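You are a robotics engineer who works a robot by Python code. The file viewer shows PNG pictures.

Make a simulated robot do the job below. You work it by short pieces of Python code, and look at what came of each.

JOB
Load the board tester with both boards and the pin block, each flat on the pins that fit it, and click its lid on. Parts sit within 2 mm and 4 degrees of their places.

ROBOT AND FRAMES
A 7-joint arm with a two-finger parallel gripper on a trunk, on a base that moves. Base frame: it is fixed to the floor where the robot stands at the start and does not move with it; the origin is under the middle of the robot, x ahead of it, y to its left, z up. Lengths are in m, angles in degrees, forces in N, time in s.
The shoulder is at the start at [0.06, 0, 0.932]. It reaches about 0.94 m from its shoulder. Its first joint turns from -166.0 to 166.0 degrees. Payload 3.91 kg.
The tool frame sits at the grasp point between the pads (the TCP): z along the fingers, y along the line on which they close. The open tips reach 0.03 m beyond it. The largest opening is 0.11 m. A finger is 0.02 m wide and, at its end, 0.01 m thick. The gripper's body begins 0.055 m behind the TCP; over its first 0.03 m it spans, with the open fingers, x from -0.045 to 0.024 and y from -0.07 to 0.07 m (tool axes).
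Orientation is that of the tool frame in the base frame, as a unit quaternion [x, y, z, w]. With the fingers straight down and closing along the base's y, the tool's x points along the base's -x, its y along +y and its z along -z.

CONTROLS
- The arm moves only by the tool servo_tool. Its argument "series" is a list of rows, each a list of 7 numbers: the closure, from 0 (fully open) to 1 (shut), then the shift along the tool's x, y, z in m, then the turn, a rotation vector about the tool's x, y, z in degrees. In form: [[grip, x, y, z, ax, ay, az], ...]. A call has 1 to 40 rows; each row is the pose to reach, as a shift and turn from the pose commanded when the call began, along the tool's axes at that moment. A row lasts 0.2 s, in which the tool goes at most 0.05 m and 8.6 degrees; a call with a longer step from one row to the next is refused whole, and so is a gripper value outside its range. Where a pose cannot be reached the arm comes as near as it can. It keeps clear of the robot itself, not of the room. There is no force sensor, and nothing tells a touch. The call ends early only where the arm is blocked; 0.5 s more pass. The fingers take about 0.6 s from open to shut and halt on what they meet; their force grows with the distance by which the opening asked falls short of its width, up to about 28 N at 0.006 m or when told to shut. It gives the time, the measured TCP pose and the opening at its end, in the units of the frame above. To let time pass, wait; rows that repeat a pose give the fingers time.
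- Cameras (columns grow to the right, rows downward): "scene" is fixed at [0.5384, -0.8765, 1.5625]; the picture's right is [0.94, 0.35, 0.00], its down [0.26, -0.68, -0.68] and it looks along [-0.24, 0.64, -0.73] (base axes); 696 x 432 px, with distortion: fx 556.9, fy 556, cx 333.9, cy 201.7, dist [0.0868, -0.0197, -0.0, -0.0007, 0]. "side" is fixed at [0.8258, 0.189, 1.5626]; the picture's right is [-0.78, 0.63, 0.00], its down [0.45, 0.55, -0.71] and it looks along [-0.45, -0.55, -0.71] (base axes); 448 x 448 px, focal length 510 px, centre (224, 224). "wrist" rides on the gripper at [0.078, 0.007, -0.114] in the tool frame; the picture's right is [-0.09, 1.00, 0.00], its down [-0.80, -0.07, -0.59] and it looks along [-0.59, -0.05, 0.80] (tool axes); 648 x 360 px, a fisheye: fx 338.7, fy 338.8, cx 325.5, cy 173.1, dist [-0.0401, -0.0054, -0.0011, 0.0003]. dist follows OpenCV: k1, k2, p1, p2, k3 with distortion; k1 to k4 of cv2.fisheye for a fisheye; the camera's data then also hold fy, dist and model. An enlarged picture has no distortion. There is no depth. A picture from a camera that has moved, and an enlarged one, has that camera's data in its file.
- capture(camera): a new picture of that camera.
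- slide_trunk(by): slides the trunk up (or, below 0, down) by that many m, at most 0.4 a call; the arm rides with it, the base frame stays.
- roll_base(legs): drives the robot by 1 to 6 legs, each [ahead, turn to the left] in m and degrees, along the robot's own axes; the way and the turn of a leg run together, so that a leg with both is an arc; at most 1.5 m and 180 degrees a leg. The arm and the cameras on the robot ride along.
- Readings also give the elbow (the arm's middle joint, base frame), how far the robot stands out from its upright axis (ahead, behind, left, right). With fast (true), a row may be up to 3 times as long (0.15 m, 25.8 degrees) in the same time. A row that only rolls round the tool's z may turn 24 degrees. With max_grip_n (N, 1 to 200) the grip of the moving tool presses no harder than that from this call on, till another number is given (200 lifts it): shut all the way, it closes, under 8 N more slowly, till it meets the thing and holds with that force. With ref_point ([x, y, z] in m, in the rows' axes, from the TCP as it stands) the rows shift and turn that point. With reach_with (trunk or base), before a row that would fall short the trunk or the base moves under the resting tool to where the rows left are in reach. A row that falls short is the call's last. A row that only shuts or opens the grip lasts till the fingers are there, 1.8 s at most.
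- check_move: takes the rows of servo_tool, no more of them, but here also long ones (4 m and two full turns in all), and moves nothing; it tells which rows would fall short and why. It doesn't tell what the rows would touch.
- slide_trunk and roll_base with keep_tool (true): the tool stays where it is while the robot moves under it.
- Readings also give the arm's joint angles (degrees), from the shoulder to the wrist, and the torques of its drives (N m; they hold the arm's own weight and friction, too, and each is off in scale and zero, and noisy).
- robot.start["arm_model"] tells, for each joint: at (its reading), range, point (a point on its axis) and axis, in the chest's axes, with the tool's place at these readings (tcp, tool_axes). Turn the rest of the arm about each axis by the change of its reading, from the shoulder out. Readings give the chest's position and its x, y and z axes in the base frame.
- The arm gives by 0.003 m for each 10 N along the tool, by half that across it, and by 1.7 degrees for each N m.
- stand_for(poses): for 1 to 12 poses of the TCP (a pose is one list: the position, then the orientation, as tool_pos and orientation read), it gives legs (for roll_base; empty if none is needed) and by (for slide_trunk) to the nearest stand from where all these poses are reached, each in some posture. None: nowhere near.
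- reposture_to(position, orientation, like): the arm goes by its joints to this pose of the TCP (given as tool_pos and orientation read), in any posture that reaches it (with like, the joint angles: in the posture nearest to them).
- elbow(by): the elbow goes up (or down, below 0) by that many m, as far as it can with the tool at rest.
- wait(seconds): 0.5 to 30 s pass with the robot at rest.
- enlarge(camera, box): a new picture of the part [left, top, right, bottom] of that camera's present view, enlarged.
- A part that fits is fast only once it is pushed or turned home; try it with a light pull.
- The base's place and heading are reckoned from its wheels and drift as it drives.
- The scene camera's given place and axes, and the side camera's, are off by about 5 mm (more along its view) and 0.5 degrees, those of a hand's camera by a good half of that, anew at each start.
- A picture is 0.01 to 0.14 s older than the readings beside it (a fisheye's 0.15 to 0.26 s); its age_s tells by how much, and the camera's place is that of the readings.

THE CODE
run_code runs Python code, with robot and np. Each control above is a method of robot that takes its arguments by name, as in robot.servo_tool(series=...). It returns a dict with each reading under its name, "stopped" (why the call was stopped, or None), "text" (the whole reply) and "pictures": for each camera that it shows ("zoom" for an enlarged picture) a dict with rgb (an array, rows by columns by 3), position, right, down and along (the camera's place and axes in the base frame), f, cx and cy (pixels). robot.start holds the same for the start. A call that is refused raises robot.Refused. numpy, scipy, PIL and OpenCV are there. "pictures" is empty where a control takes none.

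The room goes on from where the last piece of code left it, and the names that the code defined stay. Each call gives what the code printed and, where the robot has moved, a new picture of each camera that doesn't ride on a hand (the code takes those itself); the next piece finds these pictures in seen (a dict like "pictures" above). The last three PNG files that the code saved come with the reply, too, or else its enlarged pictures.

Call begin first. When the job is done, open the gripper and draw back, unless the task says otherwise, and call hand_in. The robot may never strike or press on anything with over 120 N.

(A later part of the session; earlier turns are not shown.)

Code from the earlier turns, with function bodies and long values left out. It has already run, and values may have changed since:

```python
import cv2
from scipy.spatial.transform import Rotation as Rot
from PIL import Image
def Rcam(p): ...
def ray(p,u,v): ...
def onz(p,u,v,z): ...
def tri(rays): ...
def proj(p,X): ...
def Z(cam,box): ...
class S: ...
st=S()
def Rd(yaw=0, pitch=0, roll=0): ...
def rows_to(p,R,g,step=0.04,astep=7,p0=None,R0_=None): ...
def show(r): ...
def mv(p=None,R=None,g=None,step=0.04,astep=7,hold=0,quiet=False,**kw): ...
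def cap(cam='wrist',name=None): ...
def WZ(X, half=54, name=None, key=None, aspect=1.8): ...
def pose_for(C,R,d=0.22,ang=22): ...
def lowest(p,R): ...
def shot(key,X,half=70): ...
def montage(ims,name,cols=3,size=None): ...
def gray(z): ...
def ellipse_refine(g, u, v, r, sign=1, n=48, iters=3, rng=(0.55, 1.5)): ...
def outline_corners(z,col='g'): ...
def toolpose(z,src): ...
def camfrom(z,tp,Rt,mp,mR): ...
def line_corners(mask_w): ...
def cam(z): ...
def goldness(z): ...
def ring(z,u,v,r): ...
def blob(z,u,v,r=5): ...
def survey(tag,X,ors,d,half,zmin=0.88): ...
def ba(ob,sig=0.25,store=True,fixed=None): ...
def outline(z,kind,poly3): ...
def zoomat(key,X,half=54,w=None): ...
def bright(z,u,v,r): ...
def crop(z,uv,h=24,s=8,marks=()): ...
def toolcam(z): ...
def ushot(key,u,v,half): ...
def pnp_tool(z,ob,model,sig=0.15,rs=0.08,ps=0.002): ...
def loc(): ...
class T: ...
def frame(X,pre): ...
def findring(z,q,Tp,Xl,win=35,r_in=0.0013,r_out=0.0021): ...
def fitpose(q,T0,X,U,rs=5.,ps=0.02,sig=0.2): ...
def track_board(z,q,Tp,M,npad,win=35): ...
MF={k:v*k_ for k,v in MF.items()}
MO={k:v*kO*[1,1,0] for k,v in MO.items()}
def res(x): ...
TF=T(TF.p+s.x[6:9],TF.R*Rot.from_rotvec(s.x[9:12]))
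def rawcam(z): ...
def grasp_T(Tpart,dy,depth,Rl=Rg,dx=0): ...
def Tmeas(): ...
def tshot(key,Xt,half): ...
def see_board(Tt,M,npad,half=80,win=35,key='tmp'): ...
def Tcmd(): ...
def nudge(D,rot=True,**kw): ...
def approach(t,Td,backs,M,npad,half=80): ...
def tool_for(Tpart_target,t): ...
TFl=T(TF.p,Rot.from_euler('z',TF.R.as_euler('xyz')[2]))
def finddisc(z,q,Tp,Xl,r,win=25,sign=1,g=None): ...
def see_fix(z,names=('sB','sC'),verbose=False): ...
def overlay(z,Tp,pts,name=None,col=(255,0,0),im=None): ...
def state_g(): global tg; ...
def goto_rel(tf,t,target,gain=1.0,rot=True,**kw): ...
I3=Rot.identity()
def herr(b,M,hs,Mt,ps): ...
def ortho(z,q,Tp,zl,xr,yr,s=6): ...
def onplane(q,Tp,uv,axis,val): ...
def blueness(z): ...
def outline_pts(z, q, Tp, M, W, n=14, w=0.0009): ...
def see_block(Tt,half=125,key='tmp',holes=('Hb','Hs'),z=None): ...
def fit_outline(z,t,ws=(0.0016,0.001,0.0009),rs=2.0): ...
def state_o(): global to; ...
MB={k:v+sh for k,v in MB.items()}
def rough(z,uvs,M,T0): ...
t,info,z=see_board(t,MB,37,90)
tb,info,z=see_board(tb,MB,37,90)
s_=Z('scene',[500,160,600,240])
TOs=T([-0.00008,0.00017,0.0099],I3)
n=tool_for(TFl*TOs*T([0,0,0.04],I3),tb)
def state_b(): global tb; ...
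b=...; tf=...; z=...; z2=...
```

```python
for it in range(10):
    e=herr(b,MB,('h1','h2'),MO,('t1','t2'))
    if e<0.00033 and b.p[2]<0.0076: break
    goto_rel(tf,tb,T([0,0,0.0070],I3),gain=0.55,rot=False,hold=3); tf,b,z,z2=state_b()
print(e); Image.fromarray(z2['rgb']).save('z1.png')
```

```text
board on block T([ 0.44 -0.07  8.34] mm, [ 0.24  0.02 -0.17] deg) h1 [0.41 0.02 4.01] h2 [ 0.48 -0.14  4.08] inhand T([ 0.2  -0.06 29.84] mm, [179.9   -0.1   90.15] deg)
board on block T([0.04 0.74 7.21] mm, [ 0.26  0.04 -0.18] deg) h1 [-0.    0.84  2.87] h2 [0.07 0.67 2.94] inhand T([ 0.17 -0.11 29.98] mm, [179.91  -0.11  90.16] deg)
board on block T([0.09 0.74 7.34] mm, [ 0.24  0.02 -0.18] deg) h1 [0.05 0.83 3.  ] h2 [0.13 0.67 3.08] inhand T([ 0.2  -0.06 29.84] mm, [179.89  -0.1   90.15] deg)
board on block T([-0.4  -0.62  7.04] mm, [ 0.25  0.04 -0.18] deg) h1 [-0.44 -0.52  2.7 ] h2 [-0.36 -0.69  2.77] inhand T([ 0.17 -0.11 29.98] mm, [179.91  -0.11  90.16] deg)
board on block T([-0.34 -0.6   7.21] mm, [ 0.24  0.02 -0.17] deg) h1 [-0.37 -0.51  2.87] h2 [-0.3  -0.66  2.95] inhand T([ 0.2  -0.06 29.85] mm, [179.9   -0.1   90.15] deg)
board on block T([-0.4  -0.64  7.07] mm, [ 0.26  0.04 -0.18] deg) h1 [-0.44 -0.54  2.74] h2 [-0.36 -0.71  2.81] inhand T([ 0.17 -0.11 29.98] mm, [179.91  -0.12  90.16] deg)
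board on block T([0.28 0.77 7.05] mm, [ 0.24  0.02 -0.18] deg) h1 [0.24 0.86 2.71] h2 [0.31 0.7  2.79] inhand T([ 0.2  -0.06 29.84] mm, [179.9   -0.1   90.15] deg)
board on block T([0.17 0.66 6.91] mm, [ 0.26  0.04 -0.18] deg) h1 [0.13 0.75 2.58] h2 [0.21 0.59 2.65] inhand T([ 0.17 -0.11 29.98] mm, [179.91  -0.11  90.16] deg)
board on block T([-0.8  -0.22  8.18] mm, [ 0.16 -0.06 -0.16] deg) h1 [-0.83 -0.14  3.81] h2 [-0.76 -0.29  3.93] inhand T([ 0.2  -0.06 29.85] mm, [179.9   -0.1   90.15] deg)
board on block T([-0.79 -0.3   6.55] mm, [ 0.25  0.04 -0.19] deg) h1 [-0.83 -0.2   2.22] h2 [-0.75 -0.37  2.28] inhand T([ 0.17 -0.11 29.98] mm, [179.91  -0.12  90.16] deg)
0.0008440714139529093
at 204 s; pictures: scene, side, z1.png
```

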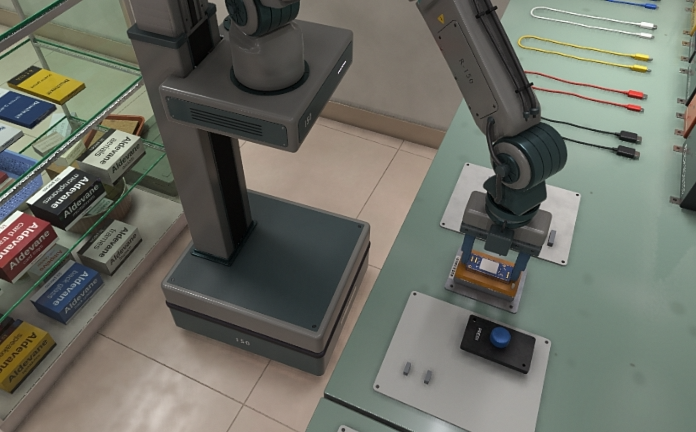

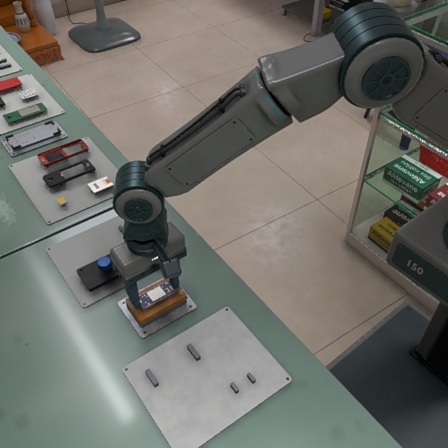

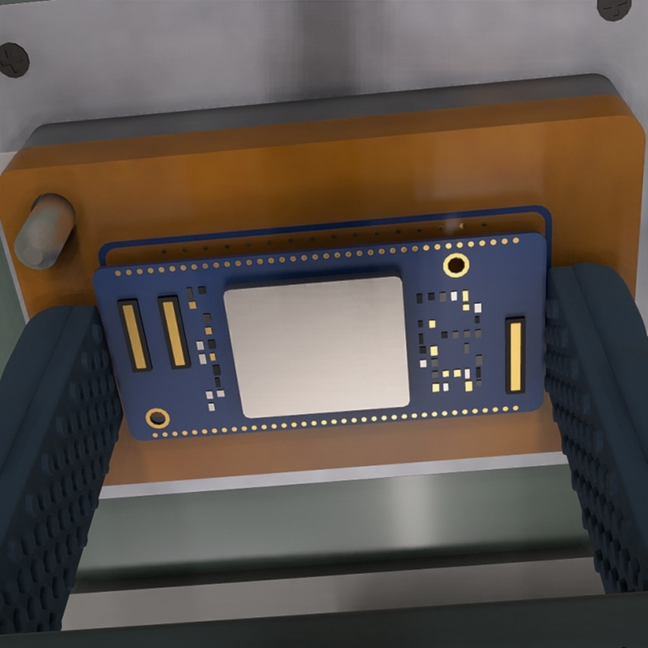

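```python
def reapproach(p,off=(0.003,0.004,0.004)):
    rows=rows_to(p+np.array(off),st.R,st.g,step=0.01); rows+=[rows[-1]]
    for f in (0.5,0.0,0,0,0): rows+=[rows_to(p+f*np.array(off),st.R,st.g,step=1)[-1]]
    st.r=robot.servo_tool(series=rows); st.p=np.array(p); assert not st.r['stopped'],st.r['text']
aim=st.p+TFl.R.apply([0.0004,0.0002,0.0003])
for it in range(7):
    reapproach(aim); print(aim*1000,end=' '); tf,b,z,z2=state_b()
    e=herr(b,MB,('h1','h2'),MO,('t1','t2'))
    if e<0.00033 and b.p[2]<0.0076: break
    aim=aim+TFl.R.apply([0,0,0.0068]-b.p)*0.8
print(e)
```

```text
[ 578.8592 -310.9901  881.1017] board on block T([0.47 0.07 7.11] mm, [ 0.24  0.02 -0.17] deg) h1 [0.43 0.16 2.78] h2 [0.5  0.   2.85] inhand T([ 0.2  -0.06 29.84] mm, [179.9   -0.1   90.15] deg)
[ 578.4816 -311.0221  880.8517] board on block T([-0.79  0.8   6.65] mm, [ 0.26  0.03 -0.18] deg) h1 [-0.83  0.89  2.31] h2 [-0.76  0.73  2.39] inhand T([ 0.17 -0.11 29.98] mm, [179.91  -0.11  90.16] deg)
[ 579.076  -311.6967  880.9736] board on block T([ 0.57 -0.17  6.93] mm, [ 0.24  0.02 -0.18] deg) h1 [ 0.54 -0.07  2.59] h2 [ 0.61 -0.24  2.67] inhand T([ 0.2  -0.06 29.84] mm, [179.9   -0.1   90.15] deg)
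[ 578.6275 -311.5347  880.8722] board on block T([ 0.07 -0.64  6.73] mm, [ 0.26  0.04 -0.19] deg) h1 [ 0.03 -0.54  2.4 ] h2 [ 0.11 -0.71  2.46] inhand T([ 0.16 -0.11 29.98] mm, [179.91  -0.12  90.16] deg)
[ 578.6017 -311.0195  880.9298] board on block T([-0.29  0.03  6.76] mm, [ 0.24  0.02 -0.18] deg) h1 [-0.33  0.12  2.43] h2 [-0.25 -0.04  2.5 ] inhand T([ 0.2  -0.06 29.85] mm, [179.9   -0.1   90.15] deg)
[ 578.834  -311.0547  880.9586] board on block T([0.92 0.25 7.15] mm, [ 0.34 -0.04 -0.17] deg) h1 [0.89 0.34 2.77] h2 [0.96 0.19 2.93] inhand T([ 0.17 -0.11 29.98] mm, [179.91  -0.11  90.16] deg)
[ 578.0853 -311.2102  880.6752] board on block T([-0.29  0.91  7.03] mm, [ 0.24  0.02 -0.19] deg) h1 [-0.33  1.02  2.69] h2 [-0.25  0.84  2.77] inhand T([ 0.2  -0.06 29.84] mm, [179.9   -0.1   90.15] deg)
0.0010659084033449923
at 214 s; pictures: scene, side, 485_zoom.png, 487_zoom.png, 488_zoom.png
```

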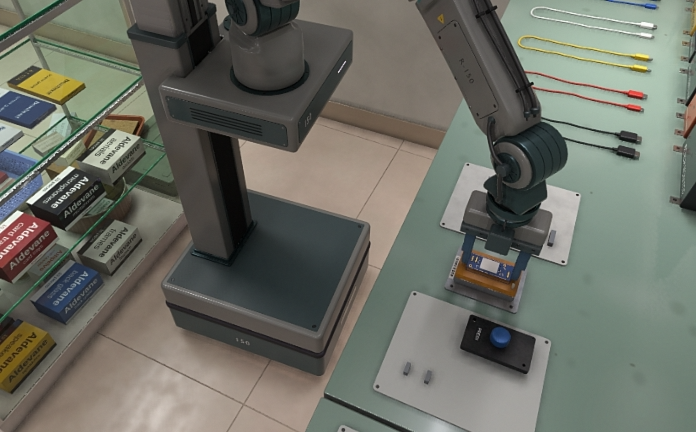

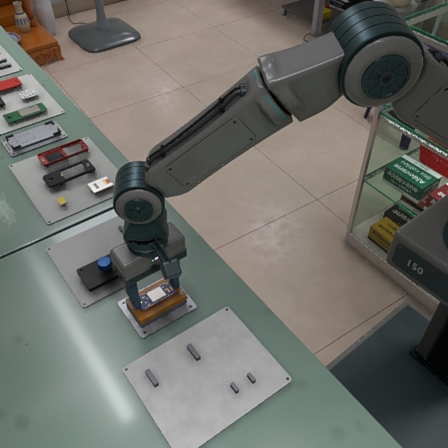

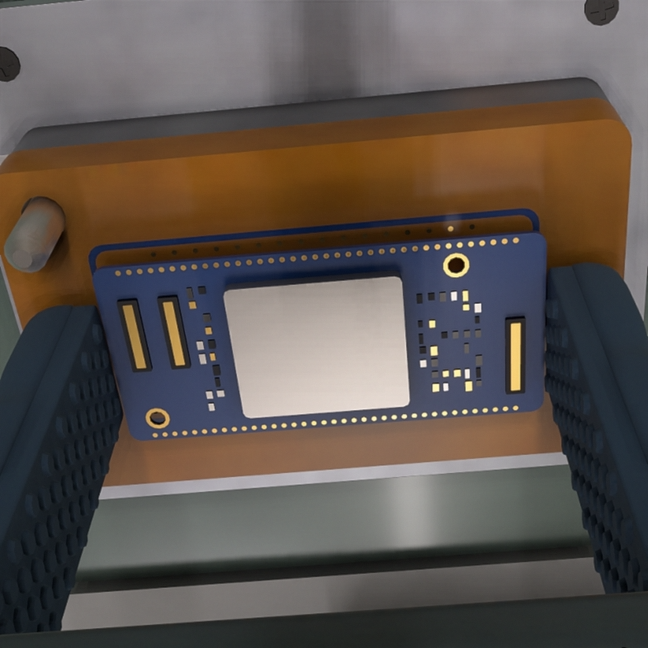

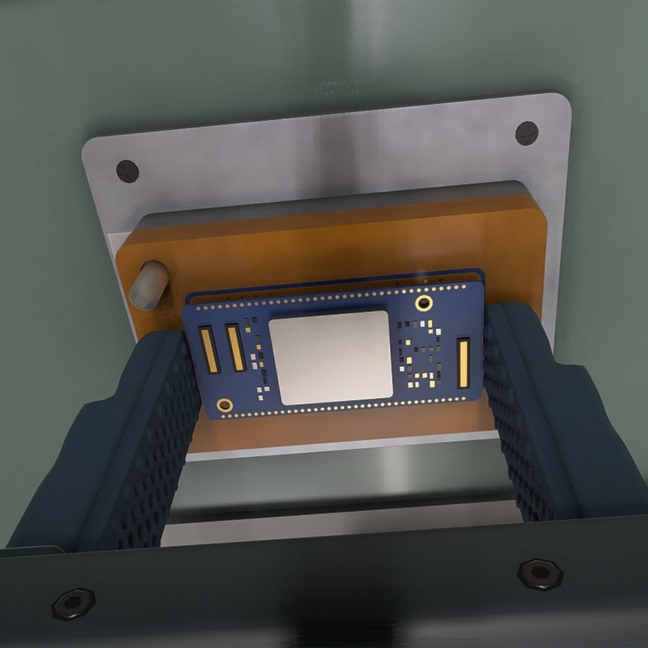

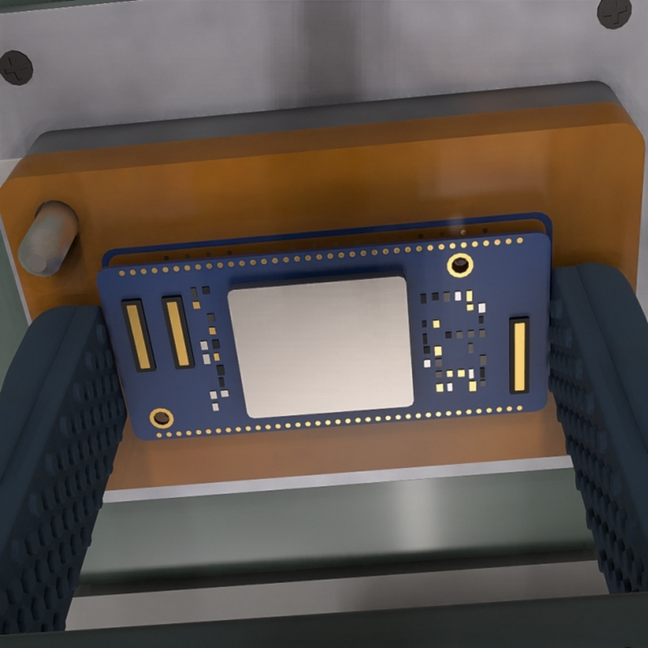

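```python
aim=np.array([0.57855,-0.3113,0.8805]); ok=False
for it in range(12):
    reapproach(aim); tf,b,z,z2=state_b()
    e=herr(b,MB,('h1','h2'),MO,('t1','t2'))
    if e<0.0004: ok=True; break
    aim=aim+TFl.R.apply([0,0,0.0064]-b.p)*0.15
if ok:
    mv(st.p+[0,0,-0.0025],step=0.001,hold=3); tf,b,z,z2=state_b()
Image.fromarray(z2['rgb']).save('z1.png')
```

```text
board on block T([ 0.43 -0.7   5.84] mm, [ 0.26  0.04 -0.17] deg) h1 [ 0.4  -0.62  1.51] h2 [ 0.47 -0.77  1.57] inhand T([ 0.16 -0.11 29.98] mm, [179.91  -0.12  90.16] deg)
board on block T([-0.1  -0.42  6.55] mm, [ 0.24  0.02 -0.15] deg) h1 [-0.14 -0.34  2.21] h2 [-0.07 -0.48  2.29] inhand T([ 0.2  -0.06 29.85] mm, [179.9   -0.1   90.15] deg)
board on block T([0.18 0.62 5.84] mm, [ 0.26  0.04 -0.17] deg) h1 [0.15 0.71 1.51] h2 [0.22 0.56 1.58] inhand T([ 0.17 -0.11 29.98] mm, [179.91  -0.12  90.16] deg)
board on block T([ 0.29 -0.    6.34] mm, [ 0.24  0.02 -0.16] deg) h1 [0.25 0.08 2.01] h2 [ 0.32 -0.07  2.08] inhand T([ 0.2  -0.06 29.85] mm, [179.9   -0.1   90.15] deg)
t 221.6 pos [0.5786, -0.3106, 0.8804] err mm [0.1 0.6 2.3] rot err(base) [ 0.23  0.09 -0.22] w 0.0652 stop None
board on block T([ 0.31 -0.09  4.63] mm, [ 0.26  0.04 -0.18] deg) h1 [0.28 0.01 0.3 ] h2 [ 0.35 -0.16  0.37] inhand T([ 0.17 -0.11 29.98] mm, [179.92  -0.12  90.16] deg)
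at 222 s; pictures: scene, side, z1.png
```

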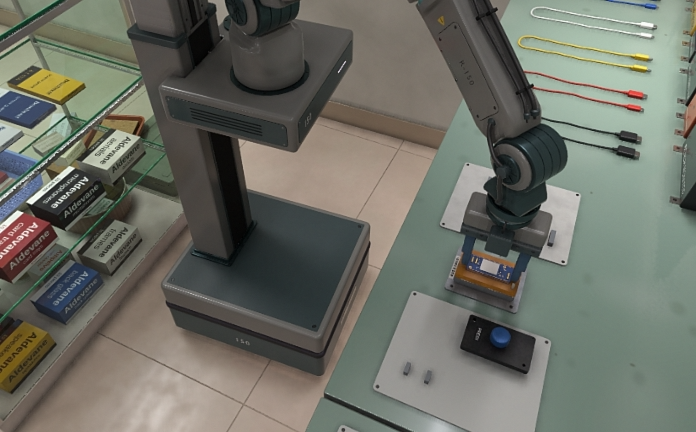

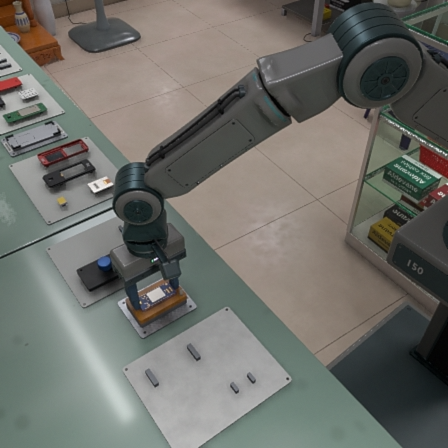

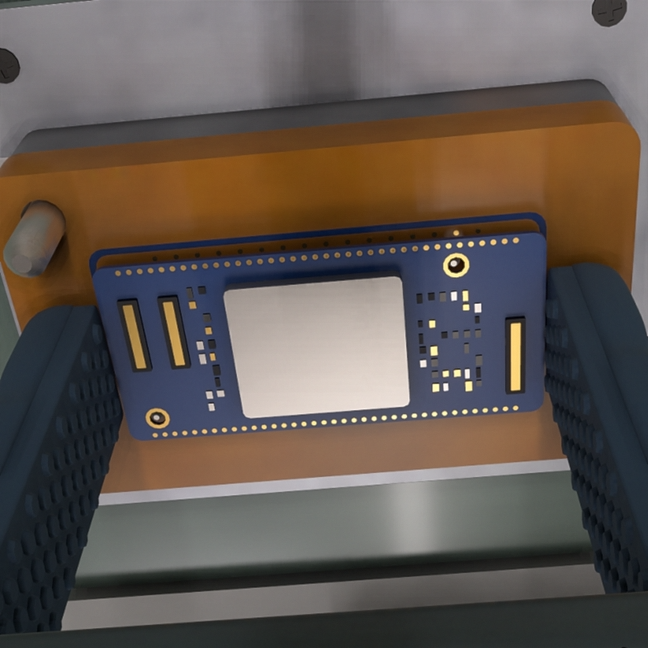

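```python
for i in range(3):
    mv(st.p+TFl.R.apply([-b.p[0]*0.4,-b.p[1]*0.4,-0.0015]),step=0.001,hold=3,quiet=True); tf,b,z,z2=state_b()
    if b.p[2]<0.0019: break
assert b.p[2]<0.003 and abs(tb.p[2]-0.0299)<0.0005
mv(g=0.33,hold=3)
mv(st.p+[0,0,0.004],step=0.002); mv(st.p+[0,0,0.04],step=0.012,hold=3)
z=shot('tmp',TF.p+[0,0.01,0],115); tf=see_fix(z)*TOs
t,info,z2=see_board(tf*T([0,0,0.001],I3),MB,37,75); print(tf.inv()*t,info)
Image.fromarray(z2['rgb']).save('z1.png')
s_=Z('scene',[440,225,540,315]); Image.fromarray(s_['rgb']).save('z2.png')
```

```text
board on block T([ 0.45 -0.12  2.33] mm, [ 0.24  0.03 -0.18] deg) h1 [ 0.41 -0.02 -2.  ] h2 [ 0.49 -0.19 -1.94] inhand T([ 0.2  -0.06 29.84] mm, [179.89  -0.11  90.15] deg)
board on block T([-0.37 -0.65  1.07] mm, [ 0.34 -0.04 -0.17] deg) h1 [-0.41 -0.56 -3.32] h2 [-0.34 -0.72 -3.15] inhand T([ 0.17 -0.11 29.97] mm, [179.92  -0.12  90.16] deg)
t 225.0 pos [0.5784, -0.3107, 0.8764] err mm [0.2 0.4 1.3] rot err(base) [ 0.23  0.09 -0.22] w 0.0731 stop None
t 225.9 pos [0.5771, -0.309, 0.8807] err mm [-1.1  2.1  1.6] rot err(base) [ 0.15  0.01 -0.22] w 0.0731 stop None
t 227.4 pos [0.5788, -0.3103, 0.9209] err mm [0.6 0.8 1.8] rot err(base) [ 0.15  0.01 -0.22] w 0.0731 stop None
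T([-0.29 -0.55  0.85] mm, [-0.1   0.03 -0.16] deg) {'e': np.float64(0.038), 'n': 74, 'ring': [77, 83], 'rres': np.float64(0.15)}
at 227 s; pictures: scene, side, z1.png, z2.png
```

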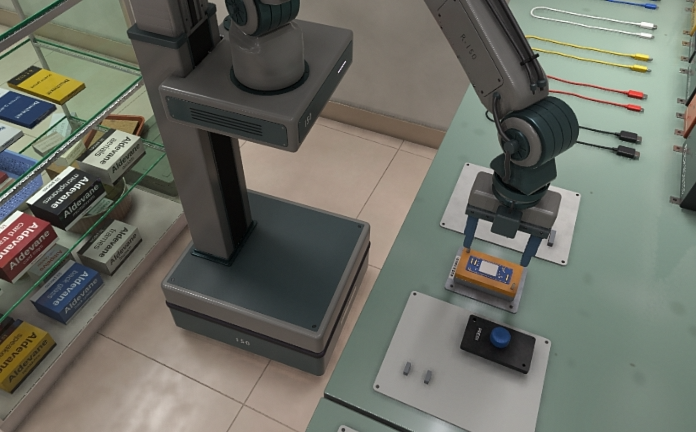

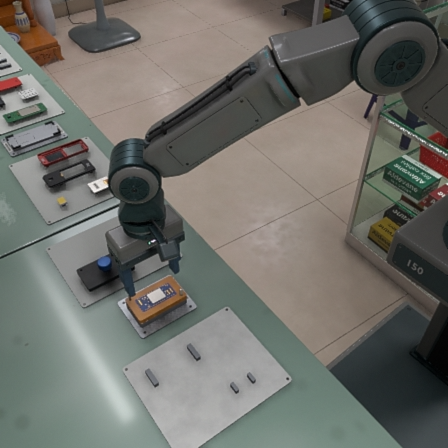

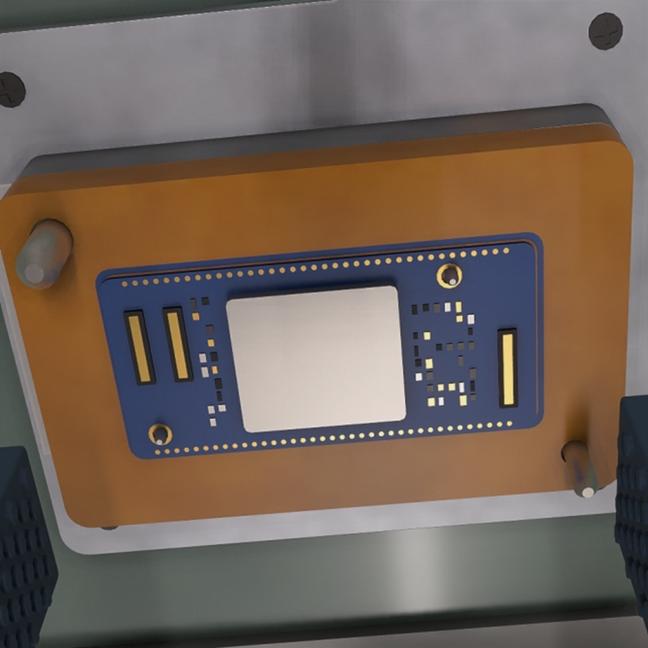

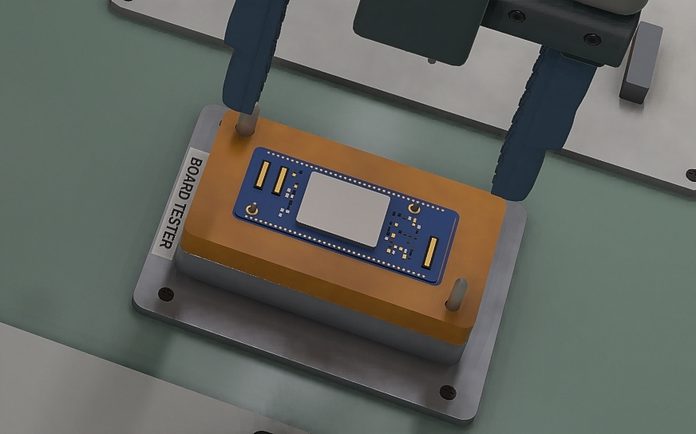

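```python
TL=T([0.612,-0.4276,0.8412],Rot.from_euler('z',-3.5,degrees=True))
Tgr=grasp_T(TL,0,0.0068); Td=Tgr.inv()*TL; hov=Tgr*T([0,0,-0.035],I3)
mv([0.585,-0.33,0.935],hov.R,g=0.0); mv([hov.p[0],hov.p[1],0.93],step=0.025); mv(hov.p,hov.R,step=0.012,hold=3)
def see_lid(Tt,half=125,z=None,win=22):
    z=tshot('tmp',Tt.p,half) if z is None else z; q=toolcam(z); U=[];X=[];inf=[]
    g=np.log(gray(z)+8)*50
    for n in ('Hb','Hs'):
        uv,rs_,e,rad=finddisc(z,q,Tt,MO[n],dict(Hb=0.0033,Hs=0.0023)[n],win=win,g=g); U.append(uv);X.append(MO[n]); inf.append((round(rs_),round(e,2),round(float(rad)*1000,2)))
    t,_=fitpose(q,Tt,np.array(X),np.array(U),rs=np.array([0.1,0.1,5]))
    return t,inf,z
t,info,z=see_lid(Tmeas().inv()*TL,110); print(t,info,Tmeas()*t)
LP=[MO['Hb'],MO['Hs'],[0,0,0.018],[-0.047,0,0],[0.047,0,0],[0,0.0283,0],[0,-0.0283,0],[0,0.0283,-0.009]]
im=overlay(z,t,LP); Image.fromarray((255*(im/255.)**0.6).astype(np.uint8)).save('z1.png')
```

```text
t 228.3 pos [0.5859, -0.3299, 0.9365] err mm [0.9 0.1 1.5] rot err(base) [ 0.32 -0.01 -0.06] w 0.1098 stop None
t 229.8 pos [0.6118, -0.427, 0.931] err mm [-0.2  0.6  1. ] rot err(base) [ 0.32 -0.01 -0.06] w 0.1098 stop None
t 231.1 pos [0.6112, -0.427, 0.8997] err mm [-0.8  0.6  0.3] rot err(base) [ 0.4  -0.09 -0.06] w 0.1098 stop None
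T([-0.6   0.78 58.16] mm, [179.59  -0.07  89.96] deg) [(38, 0.1, 3.2), (82, 0.06, 2.15)] T([ 612.04 -427.24  841.54] mm, [-0.   -0.   -3.52] deg)
at 231 s; pictures: scene, side, z1.png
```

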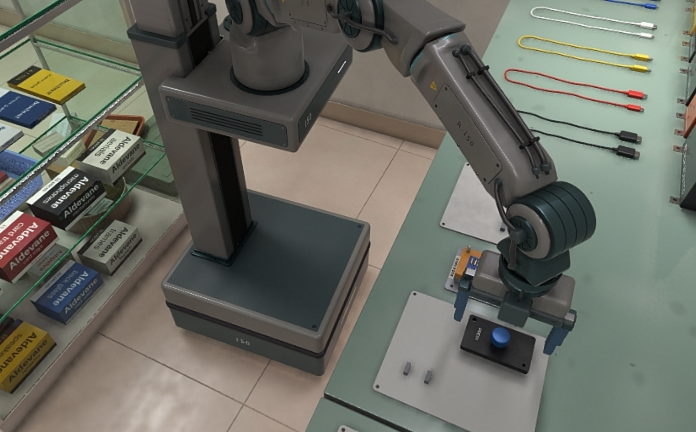

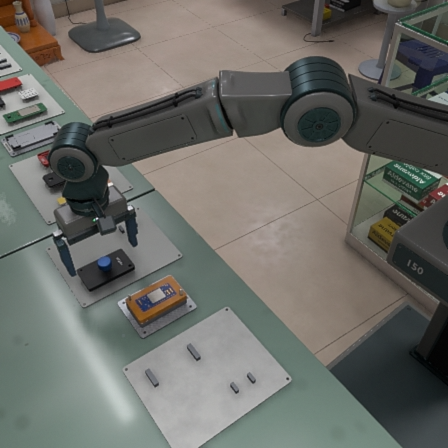

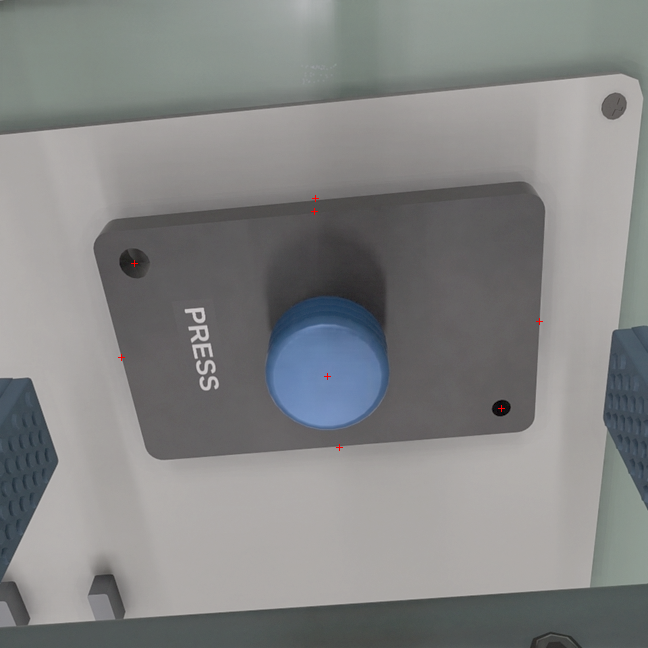

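```python
for back in (0.012,0.002,0.0):
    Tw=T([0,0,back],I3)*Td; nudge(t*Tw.inv(),rot=(back>0.01),step=0.006,hold=3,quiet=True)
    t,info,z=see_lid(Tmeas().inv()*TL); print(back,t,info); assert np.linalg.norm(t.p-Tw.p)<0.003
mv(g=0.08,hold=1); r=mv(g=1.0,hold=3,max_grip_n=7); r=mv(g=1.0,hold=2,max_grip_n=22)
tl,info,z=see_lid(t); print(tl,info)
mv(st.p+[0,0,0.008],step=0.002); mv(st.p+[0,0,0.058],step=0.012,hold=3)
tl,info,z=see_lid(tl); print(tl,info)
im=overlay(z,tl,LP); Image.fromarray((255*(im/255.)**0.6).astype(np.uint8)).save('z1.png')
```

```text
0.012 T([ 0.52 -0.84 36.21] mm, [-179.67    0.15   89.98] deg) [(47, 0.09, 3.2), (85, 0.06, 2.14)]
0.002 T([-0.34 -0.52 25.2 ] mm, [-179.67    0.15   89.97] deg) [(50, 0.1, 3.18), (85, 0.06, 2.13)]
0.0 T([ 0.15  0.3  22.99] mm, [-179.67    0.15   89.98] deg) [(49, 0.1, 3.18), (82, 0.06, 2.13)]
t 235.4 pos [0.6122, -0.4285, 0.8643] err mm [ 0.9 -0.4  0.9] rot err(base) [ 0.08  0.08 -0.03] w 0.101 stop None
t 237.0 pos [0.6124, -0.4286, 0.8641] err mm [ 1.1 -0.5  0.7] rot err(base) [ 0.08  0.08 -0.03] w 0.0937 stop None
t 237.7 pos [0.6125, -0.4288, 0.8647] err mm [ 1.2 -0.7  1.3] rot err(base) [ 0.08  0.08 -0.03] w 0.094 stop None
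T([ 0.34 -0.13 22.53] mm, [-179.67    0.15   89.99] deg) [(49, 0.1, 3.2), (85, 0.06, 2.13)]
t 239.0 pos [0.6115, -0.4276, 0.8728] err mm [0.2 0.5 1.4] rot err(base) [ 0.08  0.08 -0.03] w 0.094 stop None
t 240.7 pos [0.6107, -0.4282, 0.9297] err mm [-0.6 -0.1  0.3] rot err(base) [ 0.08  0.08 -0.03] w 0.094 stop None
T([ 0.88 -0.59 21.18] mm, [-179.67    0.16   89.4 ] deg) [(40, 2.0, 3.43), (80, 0.05, 2.14)]
at 241 s; pictures: scene, side, z1.png
```

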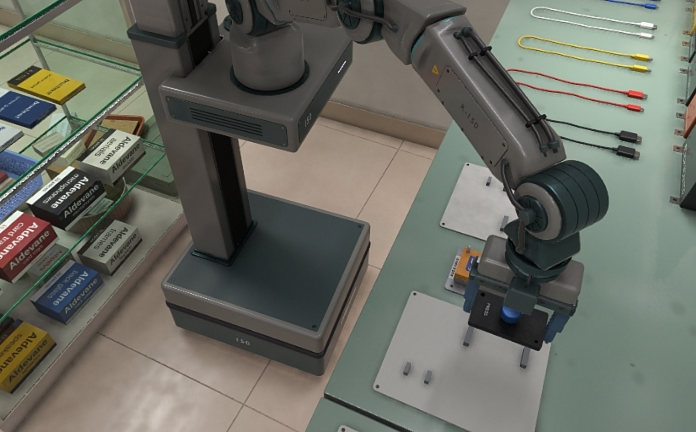

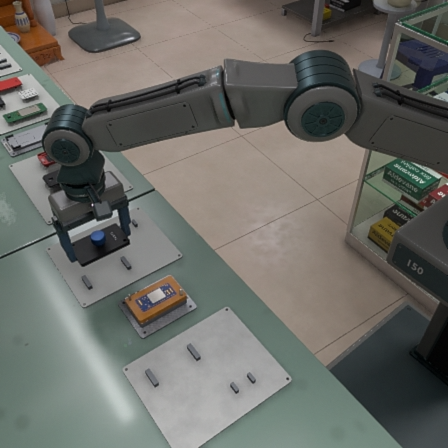

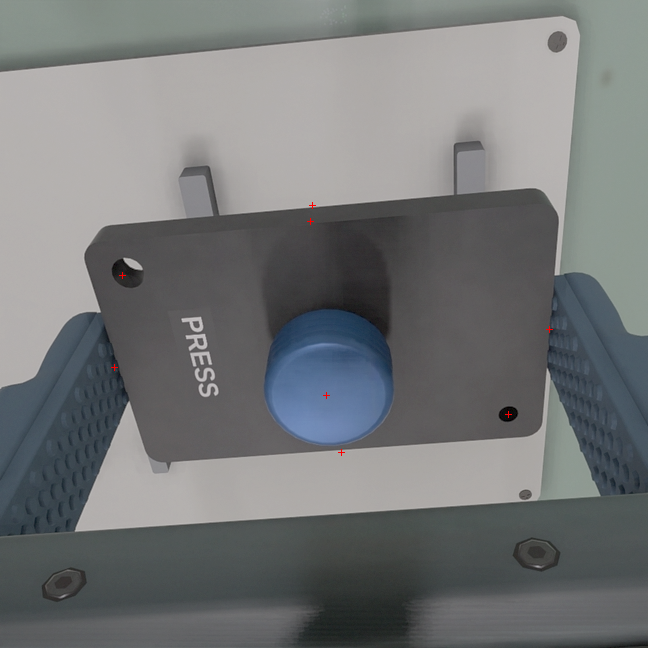

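```python
tl=T(np.array([0.34,-0.13,22.53])/1000,Rot.from_euler('xyz',[-179.67,0.15,89.99],degrees=True))
circ=lambda c,r:[c+r*np.array([np.cos(a),np.sin(a),0]) for a in np.linspace(0,2*np.pi,8,endpoint=False)]
zl=tshot('lidref',[0.014,0,0.03],135); q=toolcam(zl)
zb=dict(zl); zb['rgb']=(255*(zl['rgb']/255.)**0.55).astype(np.uint8)
montage([crop(zb,proj(q,tl(MO[n]))[0],24,8,proj(q,tl(np.array(circ(MO[n],r))))) for n,r in(('Hb',0.0032),('Hs',0.00215))],'m.png',2)
refs=[]
for X,h in (([-0.026,0,0],42),([0,0,0.018],64),([0.043,0.024,0],22)):
    u,v=proj(q,tl(np.array(X)))[0].round().astype(int); refs.append((u,v,h))
def slip(z):
    out=[]
    for u,v,h in refs[:2]:
        tp=gray(zl)[v-h:v+h,u-h:u+h].astype(np.float32); im=gray(z)[v-h-8:v+h+8,u-h-8:u+h+8].astype(np.float32)
        m=cv2.matchTemplate(im,tp,cv2.TM_CCOEFF_NORMED); j,i=np.unravel_index(m.argmax(),m.shape); out.append((int(i-8),int(j-8),round(float(m.max()),2)))
    return out
n=tool_for(TFl*T([0,0,0.068],I3),tl); mv(n.p,n.R,step=0.022)
n=tool_for(TFl*T([0,0,0.048],I3),tl); mv(n.p,n.R,step=0.008,hold=3)
def state_l():
    z=tshot('tmp',[0.014,0,0.03],135); tf=see_fix(z); b=tf.inv()*tl
    print('lid in fix',b,'Hb',((b(MO['Hb'])-MF['tb'])*1000).round(2),'Hs',((b(MO['Hs'])-MF['ts'])*1000).round(2),slip(z),st.r['joint torques'][1:4:2],round(st.p[2],4))
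    return tf,b,z
tf,b,z=state_l()
goto_rel(tf,tl,T([0,0,0.037],I3),rot=False,step=0.004,hold=3); tf,b,z=state_l()
overlay(z,tf,list(MF.values()),'z1.png')
```

```text
t 242.4 pos [0.5774, -0.3117, 0.9281] err mm [-1.2 -1.4  2.5] rot err(base) [0.   0.   0.02] w 0.094 stop None
t 243.8 pos [0.5778, -0.309, 0.9082] err mm [-0.8  1.3  2.6] rot err(base) [0.   0.   0.02] w 0.094 stop None
lid in fix T([-1.37  1.51 48.64] mm, [ 0.02 -0.09  0.03] deg) Hb [-1.41  1.5  24.66] Hs [-1.38  1.55 24.75] [(0, 0, 1.0), (0, 0, 0.99)] [-23.61, -7.61] 0.9056
lid in fix T([ 1.14 -1.03 36.34] mm, [ 0.02 -0.09  0.02] deg) Hb [ 1.1  -1.03 12.36] Hs [ 1.13 -0.99 12.44] [(0, 0, 1.0), (2, 7, 0.91)] [-23.95, -7.14] 0.8939
at 245 s; pictures: scene, side, m.png, z1.png
```

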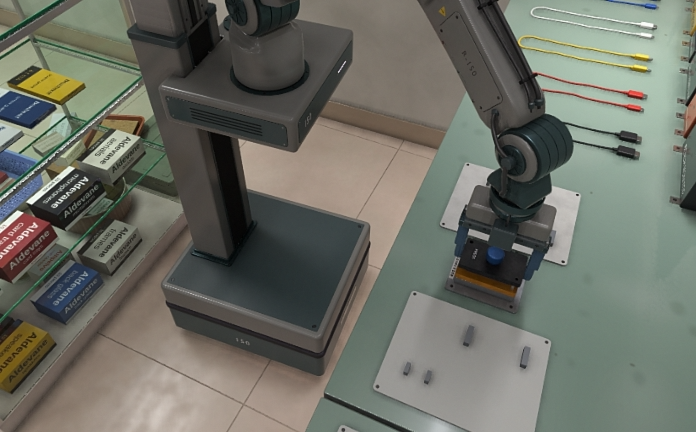

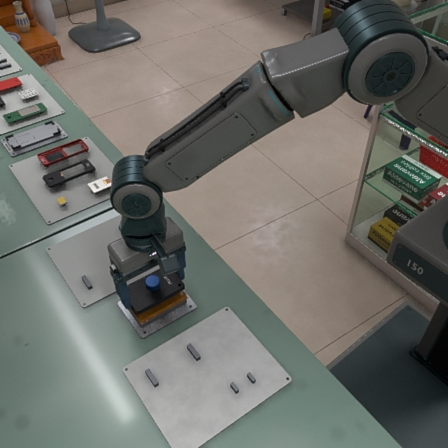

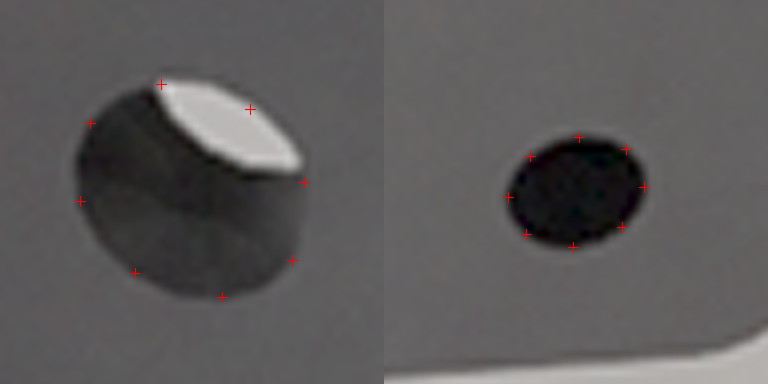

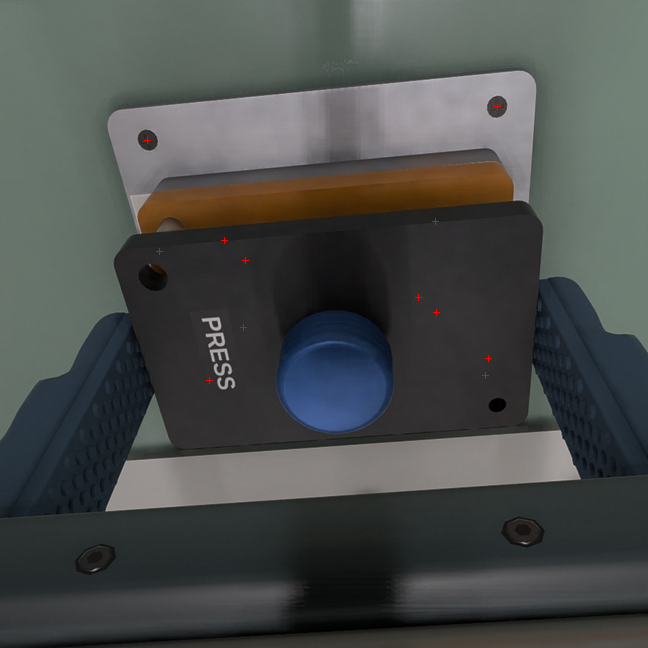

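```python
for it in range(8):
    e=herr(b,MO,('Hb','Hs'),MF,('tb','ts'))
    if e<0.0006 and b.p[2]<0.0345: break
    mv(st.p+TFl.R.apply(([0,0,0.0335]-b.p)*[0.5,0.5,0.8]),step=0.0015,hold=3,quiet=True); tf,b,z=state_l()
assert e<0.0009
for h in (0.0305,0.028,0.025,0.022):
    d=np.array([-b.p[0]*0.4,-b.p[1]*0.4,h-b.p[2]]); mv(st.p+TFl.R.apply(d),step=0.0012,hold=3,quiet=True)
    tf,b,z=state_l(); s0=slip(z)[0]
    if b.p[2]-h>0.0018 or abs(s0[0])+abs(s0[1])>1: print('halt',h); break
Image.fromarray(z['rgb']).save('z1.png')
s_=Z('scene',[440,225,540,315]); Image.fromarray(s_['rgb']).save('z2.png')
```

```text
lid in fix T([ 0.9  -0.23 34.11] mm, [ 0.02 -0.09  0.02] deg) Hb [ 0.86 -0.23 10.13] Hs [ 0.89 -0.18 10.21] [(0, 0, 1.0), (3, 8, 0.7)] [-23.64, -7.33] 0.8917
lid in fix T([ 0.84 -0.23 34.19] mm, [ 0.02 -0.09  0.03] deg) Hb [ 0.8  -0.24 10.21] Hs [ 0.83 -0.18 10.3 ] [(0, 0, 1.0), (3, 8, 0.7)] [-23.61, -7.35] 0.8912
lid in fix T([-0.2   0.07 33.26] mm, [ 0.02 -0.09  0.02] deg) Hb [-0.24  0.07  9.28] Hs [-0.21  0.11  9.36] [(0, 0, 1.0), (-1, -6, 0.63)] [-23.75, -7.31] 0.8906
lid in fix T([ 0.18 -0.05 31.19] mm, [ 0.02 -0.09  0.03] deg) Hb [ 0.14 -0.06  7.21] Hs [ 0.17 -0.    7.29] [(0, 0, 1.0), (0, -3, 0.77)] [-23.6, -7.34] 0.8879
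lid in fix T([-0.54  0.15 28.13] mm, [ 0.02 -0.25  0.06] deg) Hb [-0.59  0.11  4.04] Hs [-0.53  0.22  4.35] [(0, 0, 1.0), (0, 0, 0.94)] [-23.67, -6.42] 0.8847
lid in fix T([-0.45  0.16 24.82] mm, [ 0.02 -0.09  0.03] deg) Hb [-0.49  0.15  0.84] Hs [-0.46  0.2   0.92] [(0, 0, 1.0), (0, 0, 0.98)] [-23.92, -7.18] 0.8815
lid in fix T([-0.2   0.02 21.63] mm, [ 0.02 -0.09  0.03] deg) Hb [-0.24  0.01 -2.35] Hs [-0.21  0.07 -2.26] [(0, 0, 1.0), (0, 0, 0.98)] [-24.16, -7.2] 0.8787
at 253 s; pictures: scene, side, z1.png, z2.png
```

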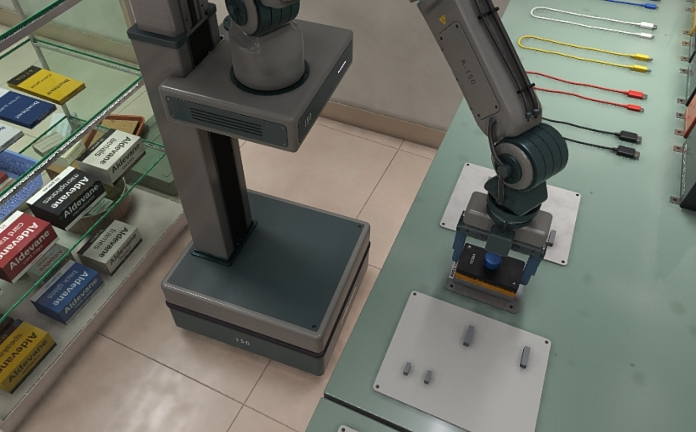

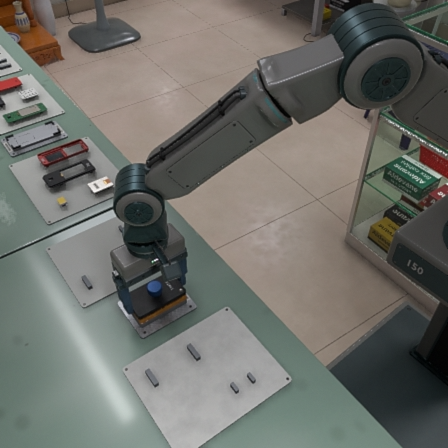

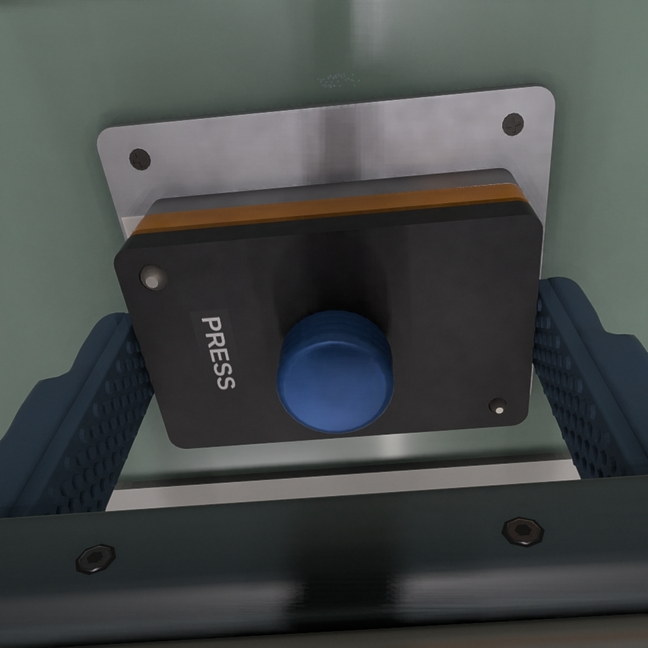

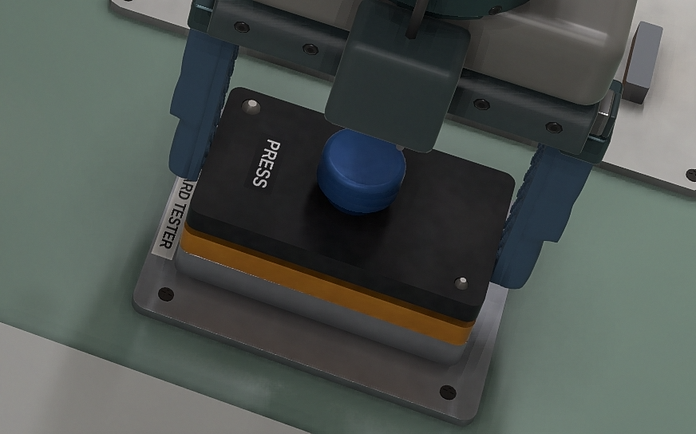

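```python
for i in range(7):
    mv(st.p+TFl.R.apply([-b.p[0]*0.3,-b.p[1]*0.3,-0.001]),hold=3,quiet=True)
    tf,b,z=state_l(); lag=(TF.p[2]+b.p[2]+tl.p[2])-st.p[2]; print('lag',round(lag*1000,2))
    s0=slip(z)[0]
    if lag>0.003 or abs(s0[0])+abs(s0[1])>1: break
Image.fromarray(z['rgb']).save('z1.png')
s_=Z('scene',[440,225,540,315]); Image.fromarray(s_['rgb']).save('z2.png')
```

```text
lid in fix T([-0.08 -0.04 20.94] mm, [ 0.02 -0.09  0.03] deg) Hb [-0.12 -0.05 -3.04] Hs [-0.09  0.01 -2.95] [(0, 0, 1.0), (0, 0, 0.98)] [-23.63, -7.14] 0.8777
lag 0.8
lid in fix T([ 0.08 -0.13 19.45] mm, [ 0.02 -0.09  0.03] deg) Hb [ 0.04 -0.14 -4.54] Hs [ 0.07 -0.08 -4.45] [(0, 0, 1.0), (0, 0, 0.98)] [-23.99, -7.12] 0.8767
lag 0.3
lid in fix T([ 0.16 -0.18 19.02] mm, [ 0.02 -0.09  0.03] deg) Hb [ 0.12 -0.18 -4.96] Hs [ 0.15 -0.13 -4.87] [(0, 0, 1.0), (0, 0, 0.98)] [-23.77, -7.14] 0.8757
lag 0.88
lid in fix T([ 0.28 -0.26 18.71] mm, [ 0.02 -0.09  0.03] deg) Hb [ 0.24 -0.26 -5.28] Hs [ 0.27 -0.21 -5.19] [(0, 0, 1.0), (0, 0, 0.98)] [-22.05, -6.12] 0.8747
lag 1.56
lid in fix T([ 0.27 -0.26 18.69] mm, [ 0.02 -0.09  0.03] deg) Hb [ 0.23 -0.26 -5.29] Hs [ 0.26 -0.21 -5.2 ] [(0, 0, 1.0), (0, 0, 0.98)] [-20.73, -5.45] 0.8737
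lag 2.55
lid in fix T([-0.02 -0.13 18.79] mm, [ 0.02 -0.09  0.03] deg) Hb [-0.06 -0.13 -5.19] Hs [-0.03 -0.08 -5.1 ] [(0, 0, 1.0), (0, 0, 0.98)] [-19.32, -5.56] 0.8727
lag 3.65
at 259 s; pictures: scene, side, z1.png, z2.png
```

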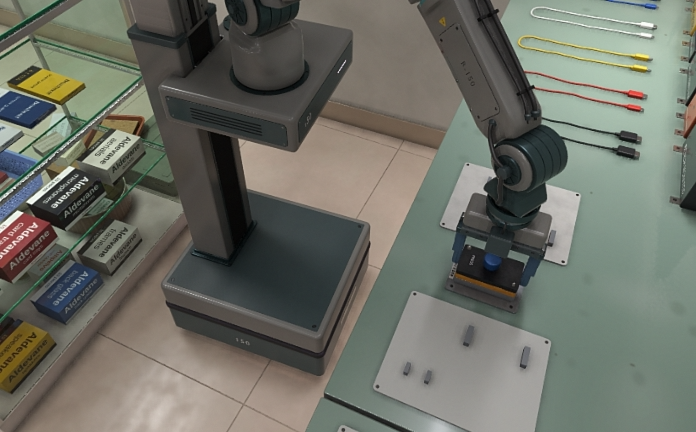

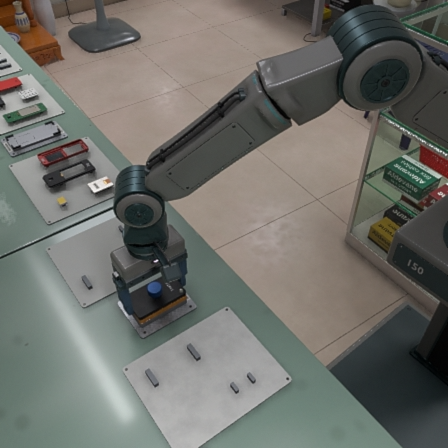

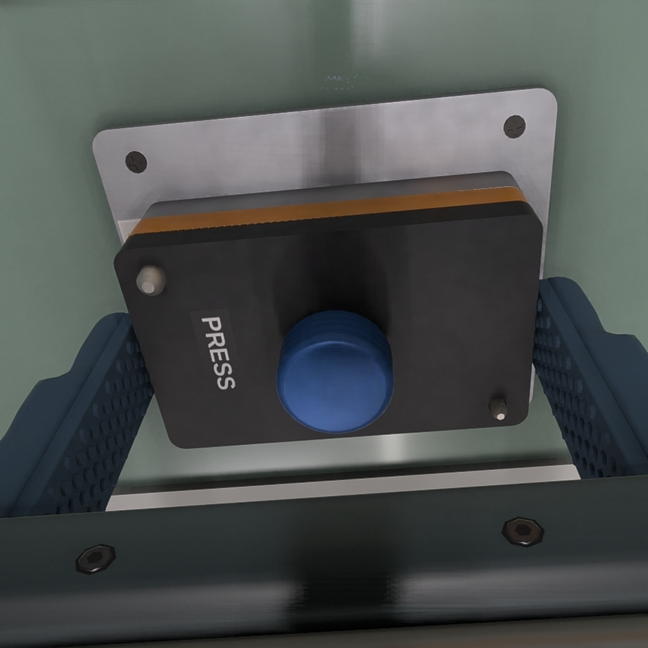

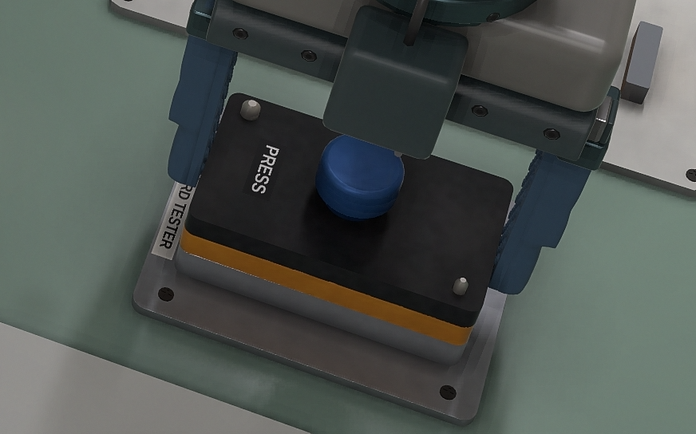

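```python
mv(st.p+[0,0,0.0025],step=0.001,hold=1,quiet=True); mv(g=0.0,hold=3)
mv(st.p+[0,0,0.005],step=0.0025,quiet=True); mv(st.p+[0,0,0.045],step=0.012,hold=3)
sref=Z('scene',[450,235,530,315]); Image.fromarray(sref['rgb']).save('z2.png')
wref=shot('lidup',TF.p+[0,0.01,0],115); tfref=see_fix(wref); Image.fromarray(wref['rgb']).save('z1.png'); p_ref=st.p.copy(); R_ref=st.R
mv(g=1.0,hold=3,max_grip_n=200)
knob_top=TF.p[2]+0.0187+0.018
mv([TF.p[0],TF.p[1],knob_top+0.0312+0.005],Rd(-93.5),step=0.005,hold=3)
z=tshot('tmp',[0.014,0,0.04],135); tf=see_fix(z); print('knob top in tool',tf(np.array([0,0,0.0367]))*1000)
Image.fromarray(z['rgb']).save('z3.png')
```

```text
t 260.7 pos [0.5789, -0.3107, 0.8756] err mm [0.2 0.2 0.4] rot err(base) [0.   0.   0.02] w 0.1096 stop None
t 263.1 pos [0.5779, -0.3106, 0.9257] err mm [-0.8  0.3  0.5] rot err(base) [0.   0.   0.02] w 0.1096 stop None
t 264.7 pos [0.5781, -0.3108, 0.9253] err mm [-0.6  0.1  0.1] rot err(base) [0.   0.   0.02] w 0.0002 stop None
t 266.2 pos [0.5783, -0.3088, 0.9097] err mm [-0.1  1.3  1.7] rot err(base) [-0.17 -0.16  0.01] w 0.0002 stop None
knob top in tool [-1.5709 -0.1429 37.5483]
at 266 s; pictures: scene, side, z2.png, z1.png, z3.png
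```

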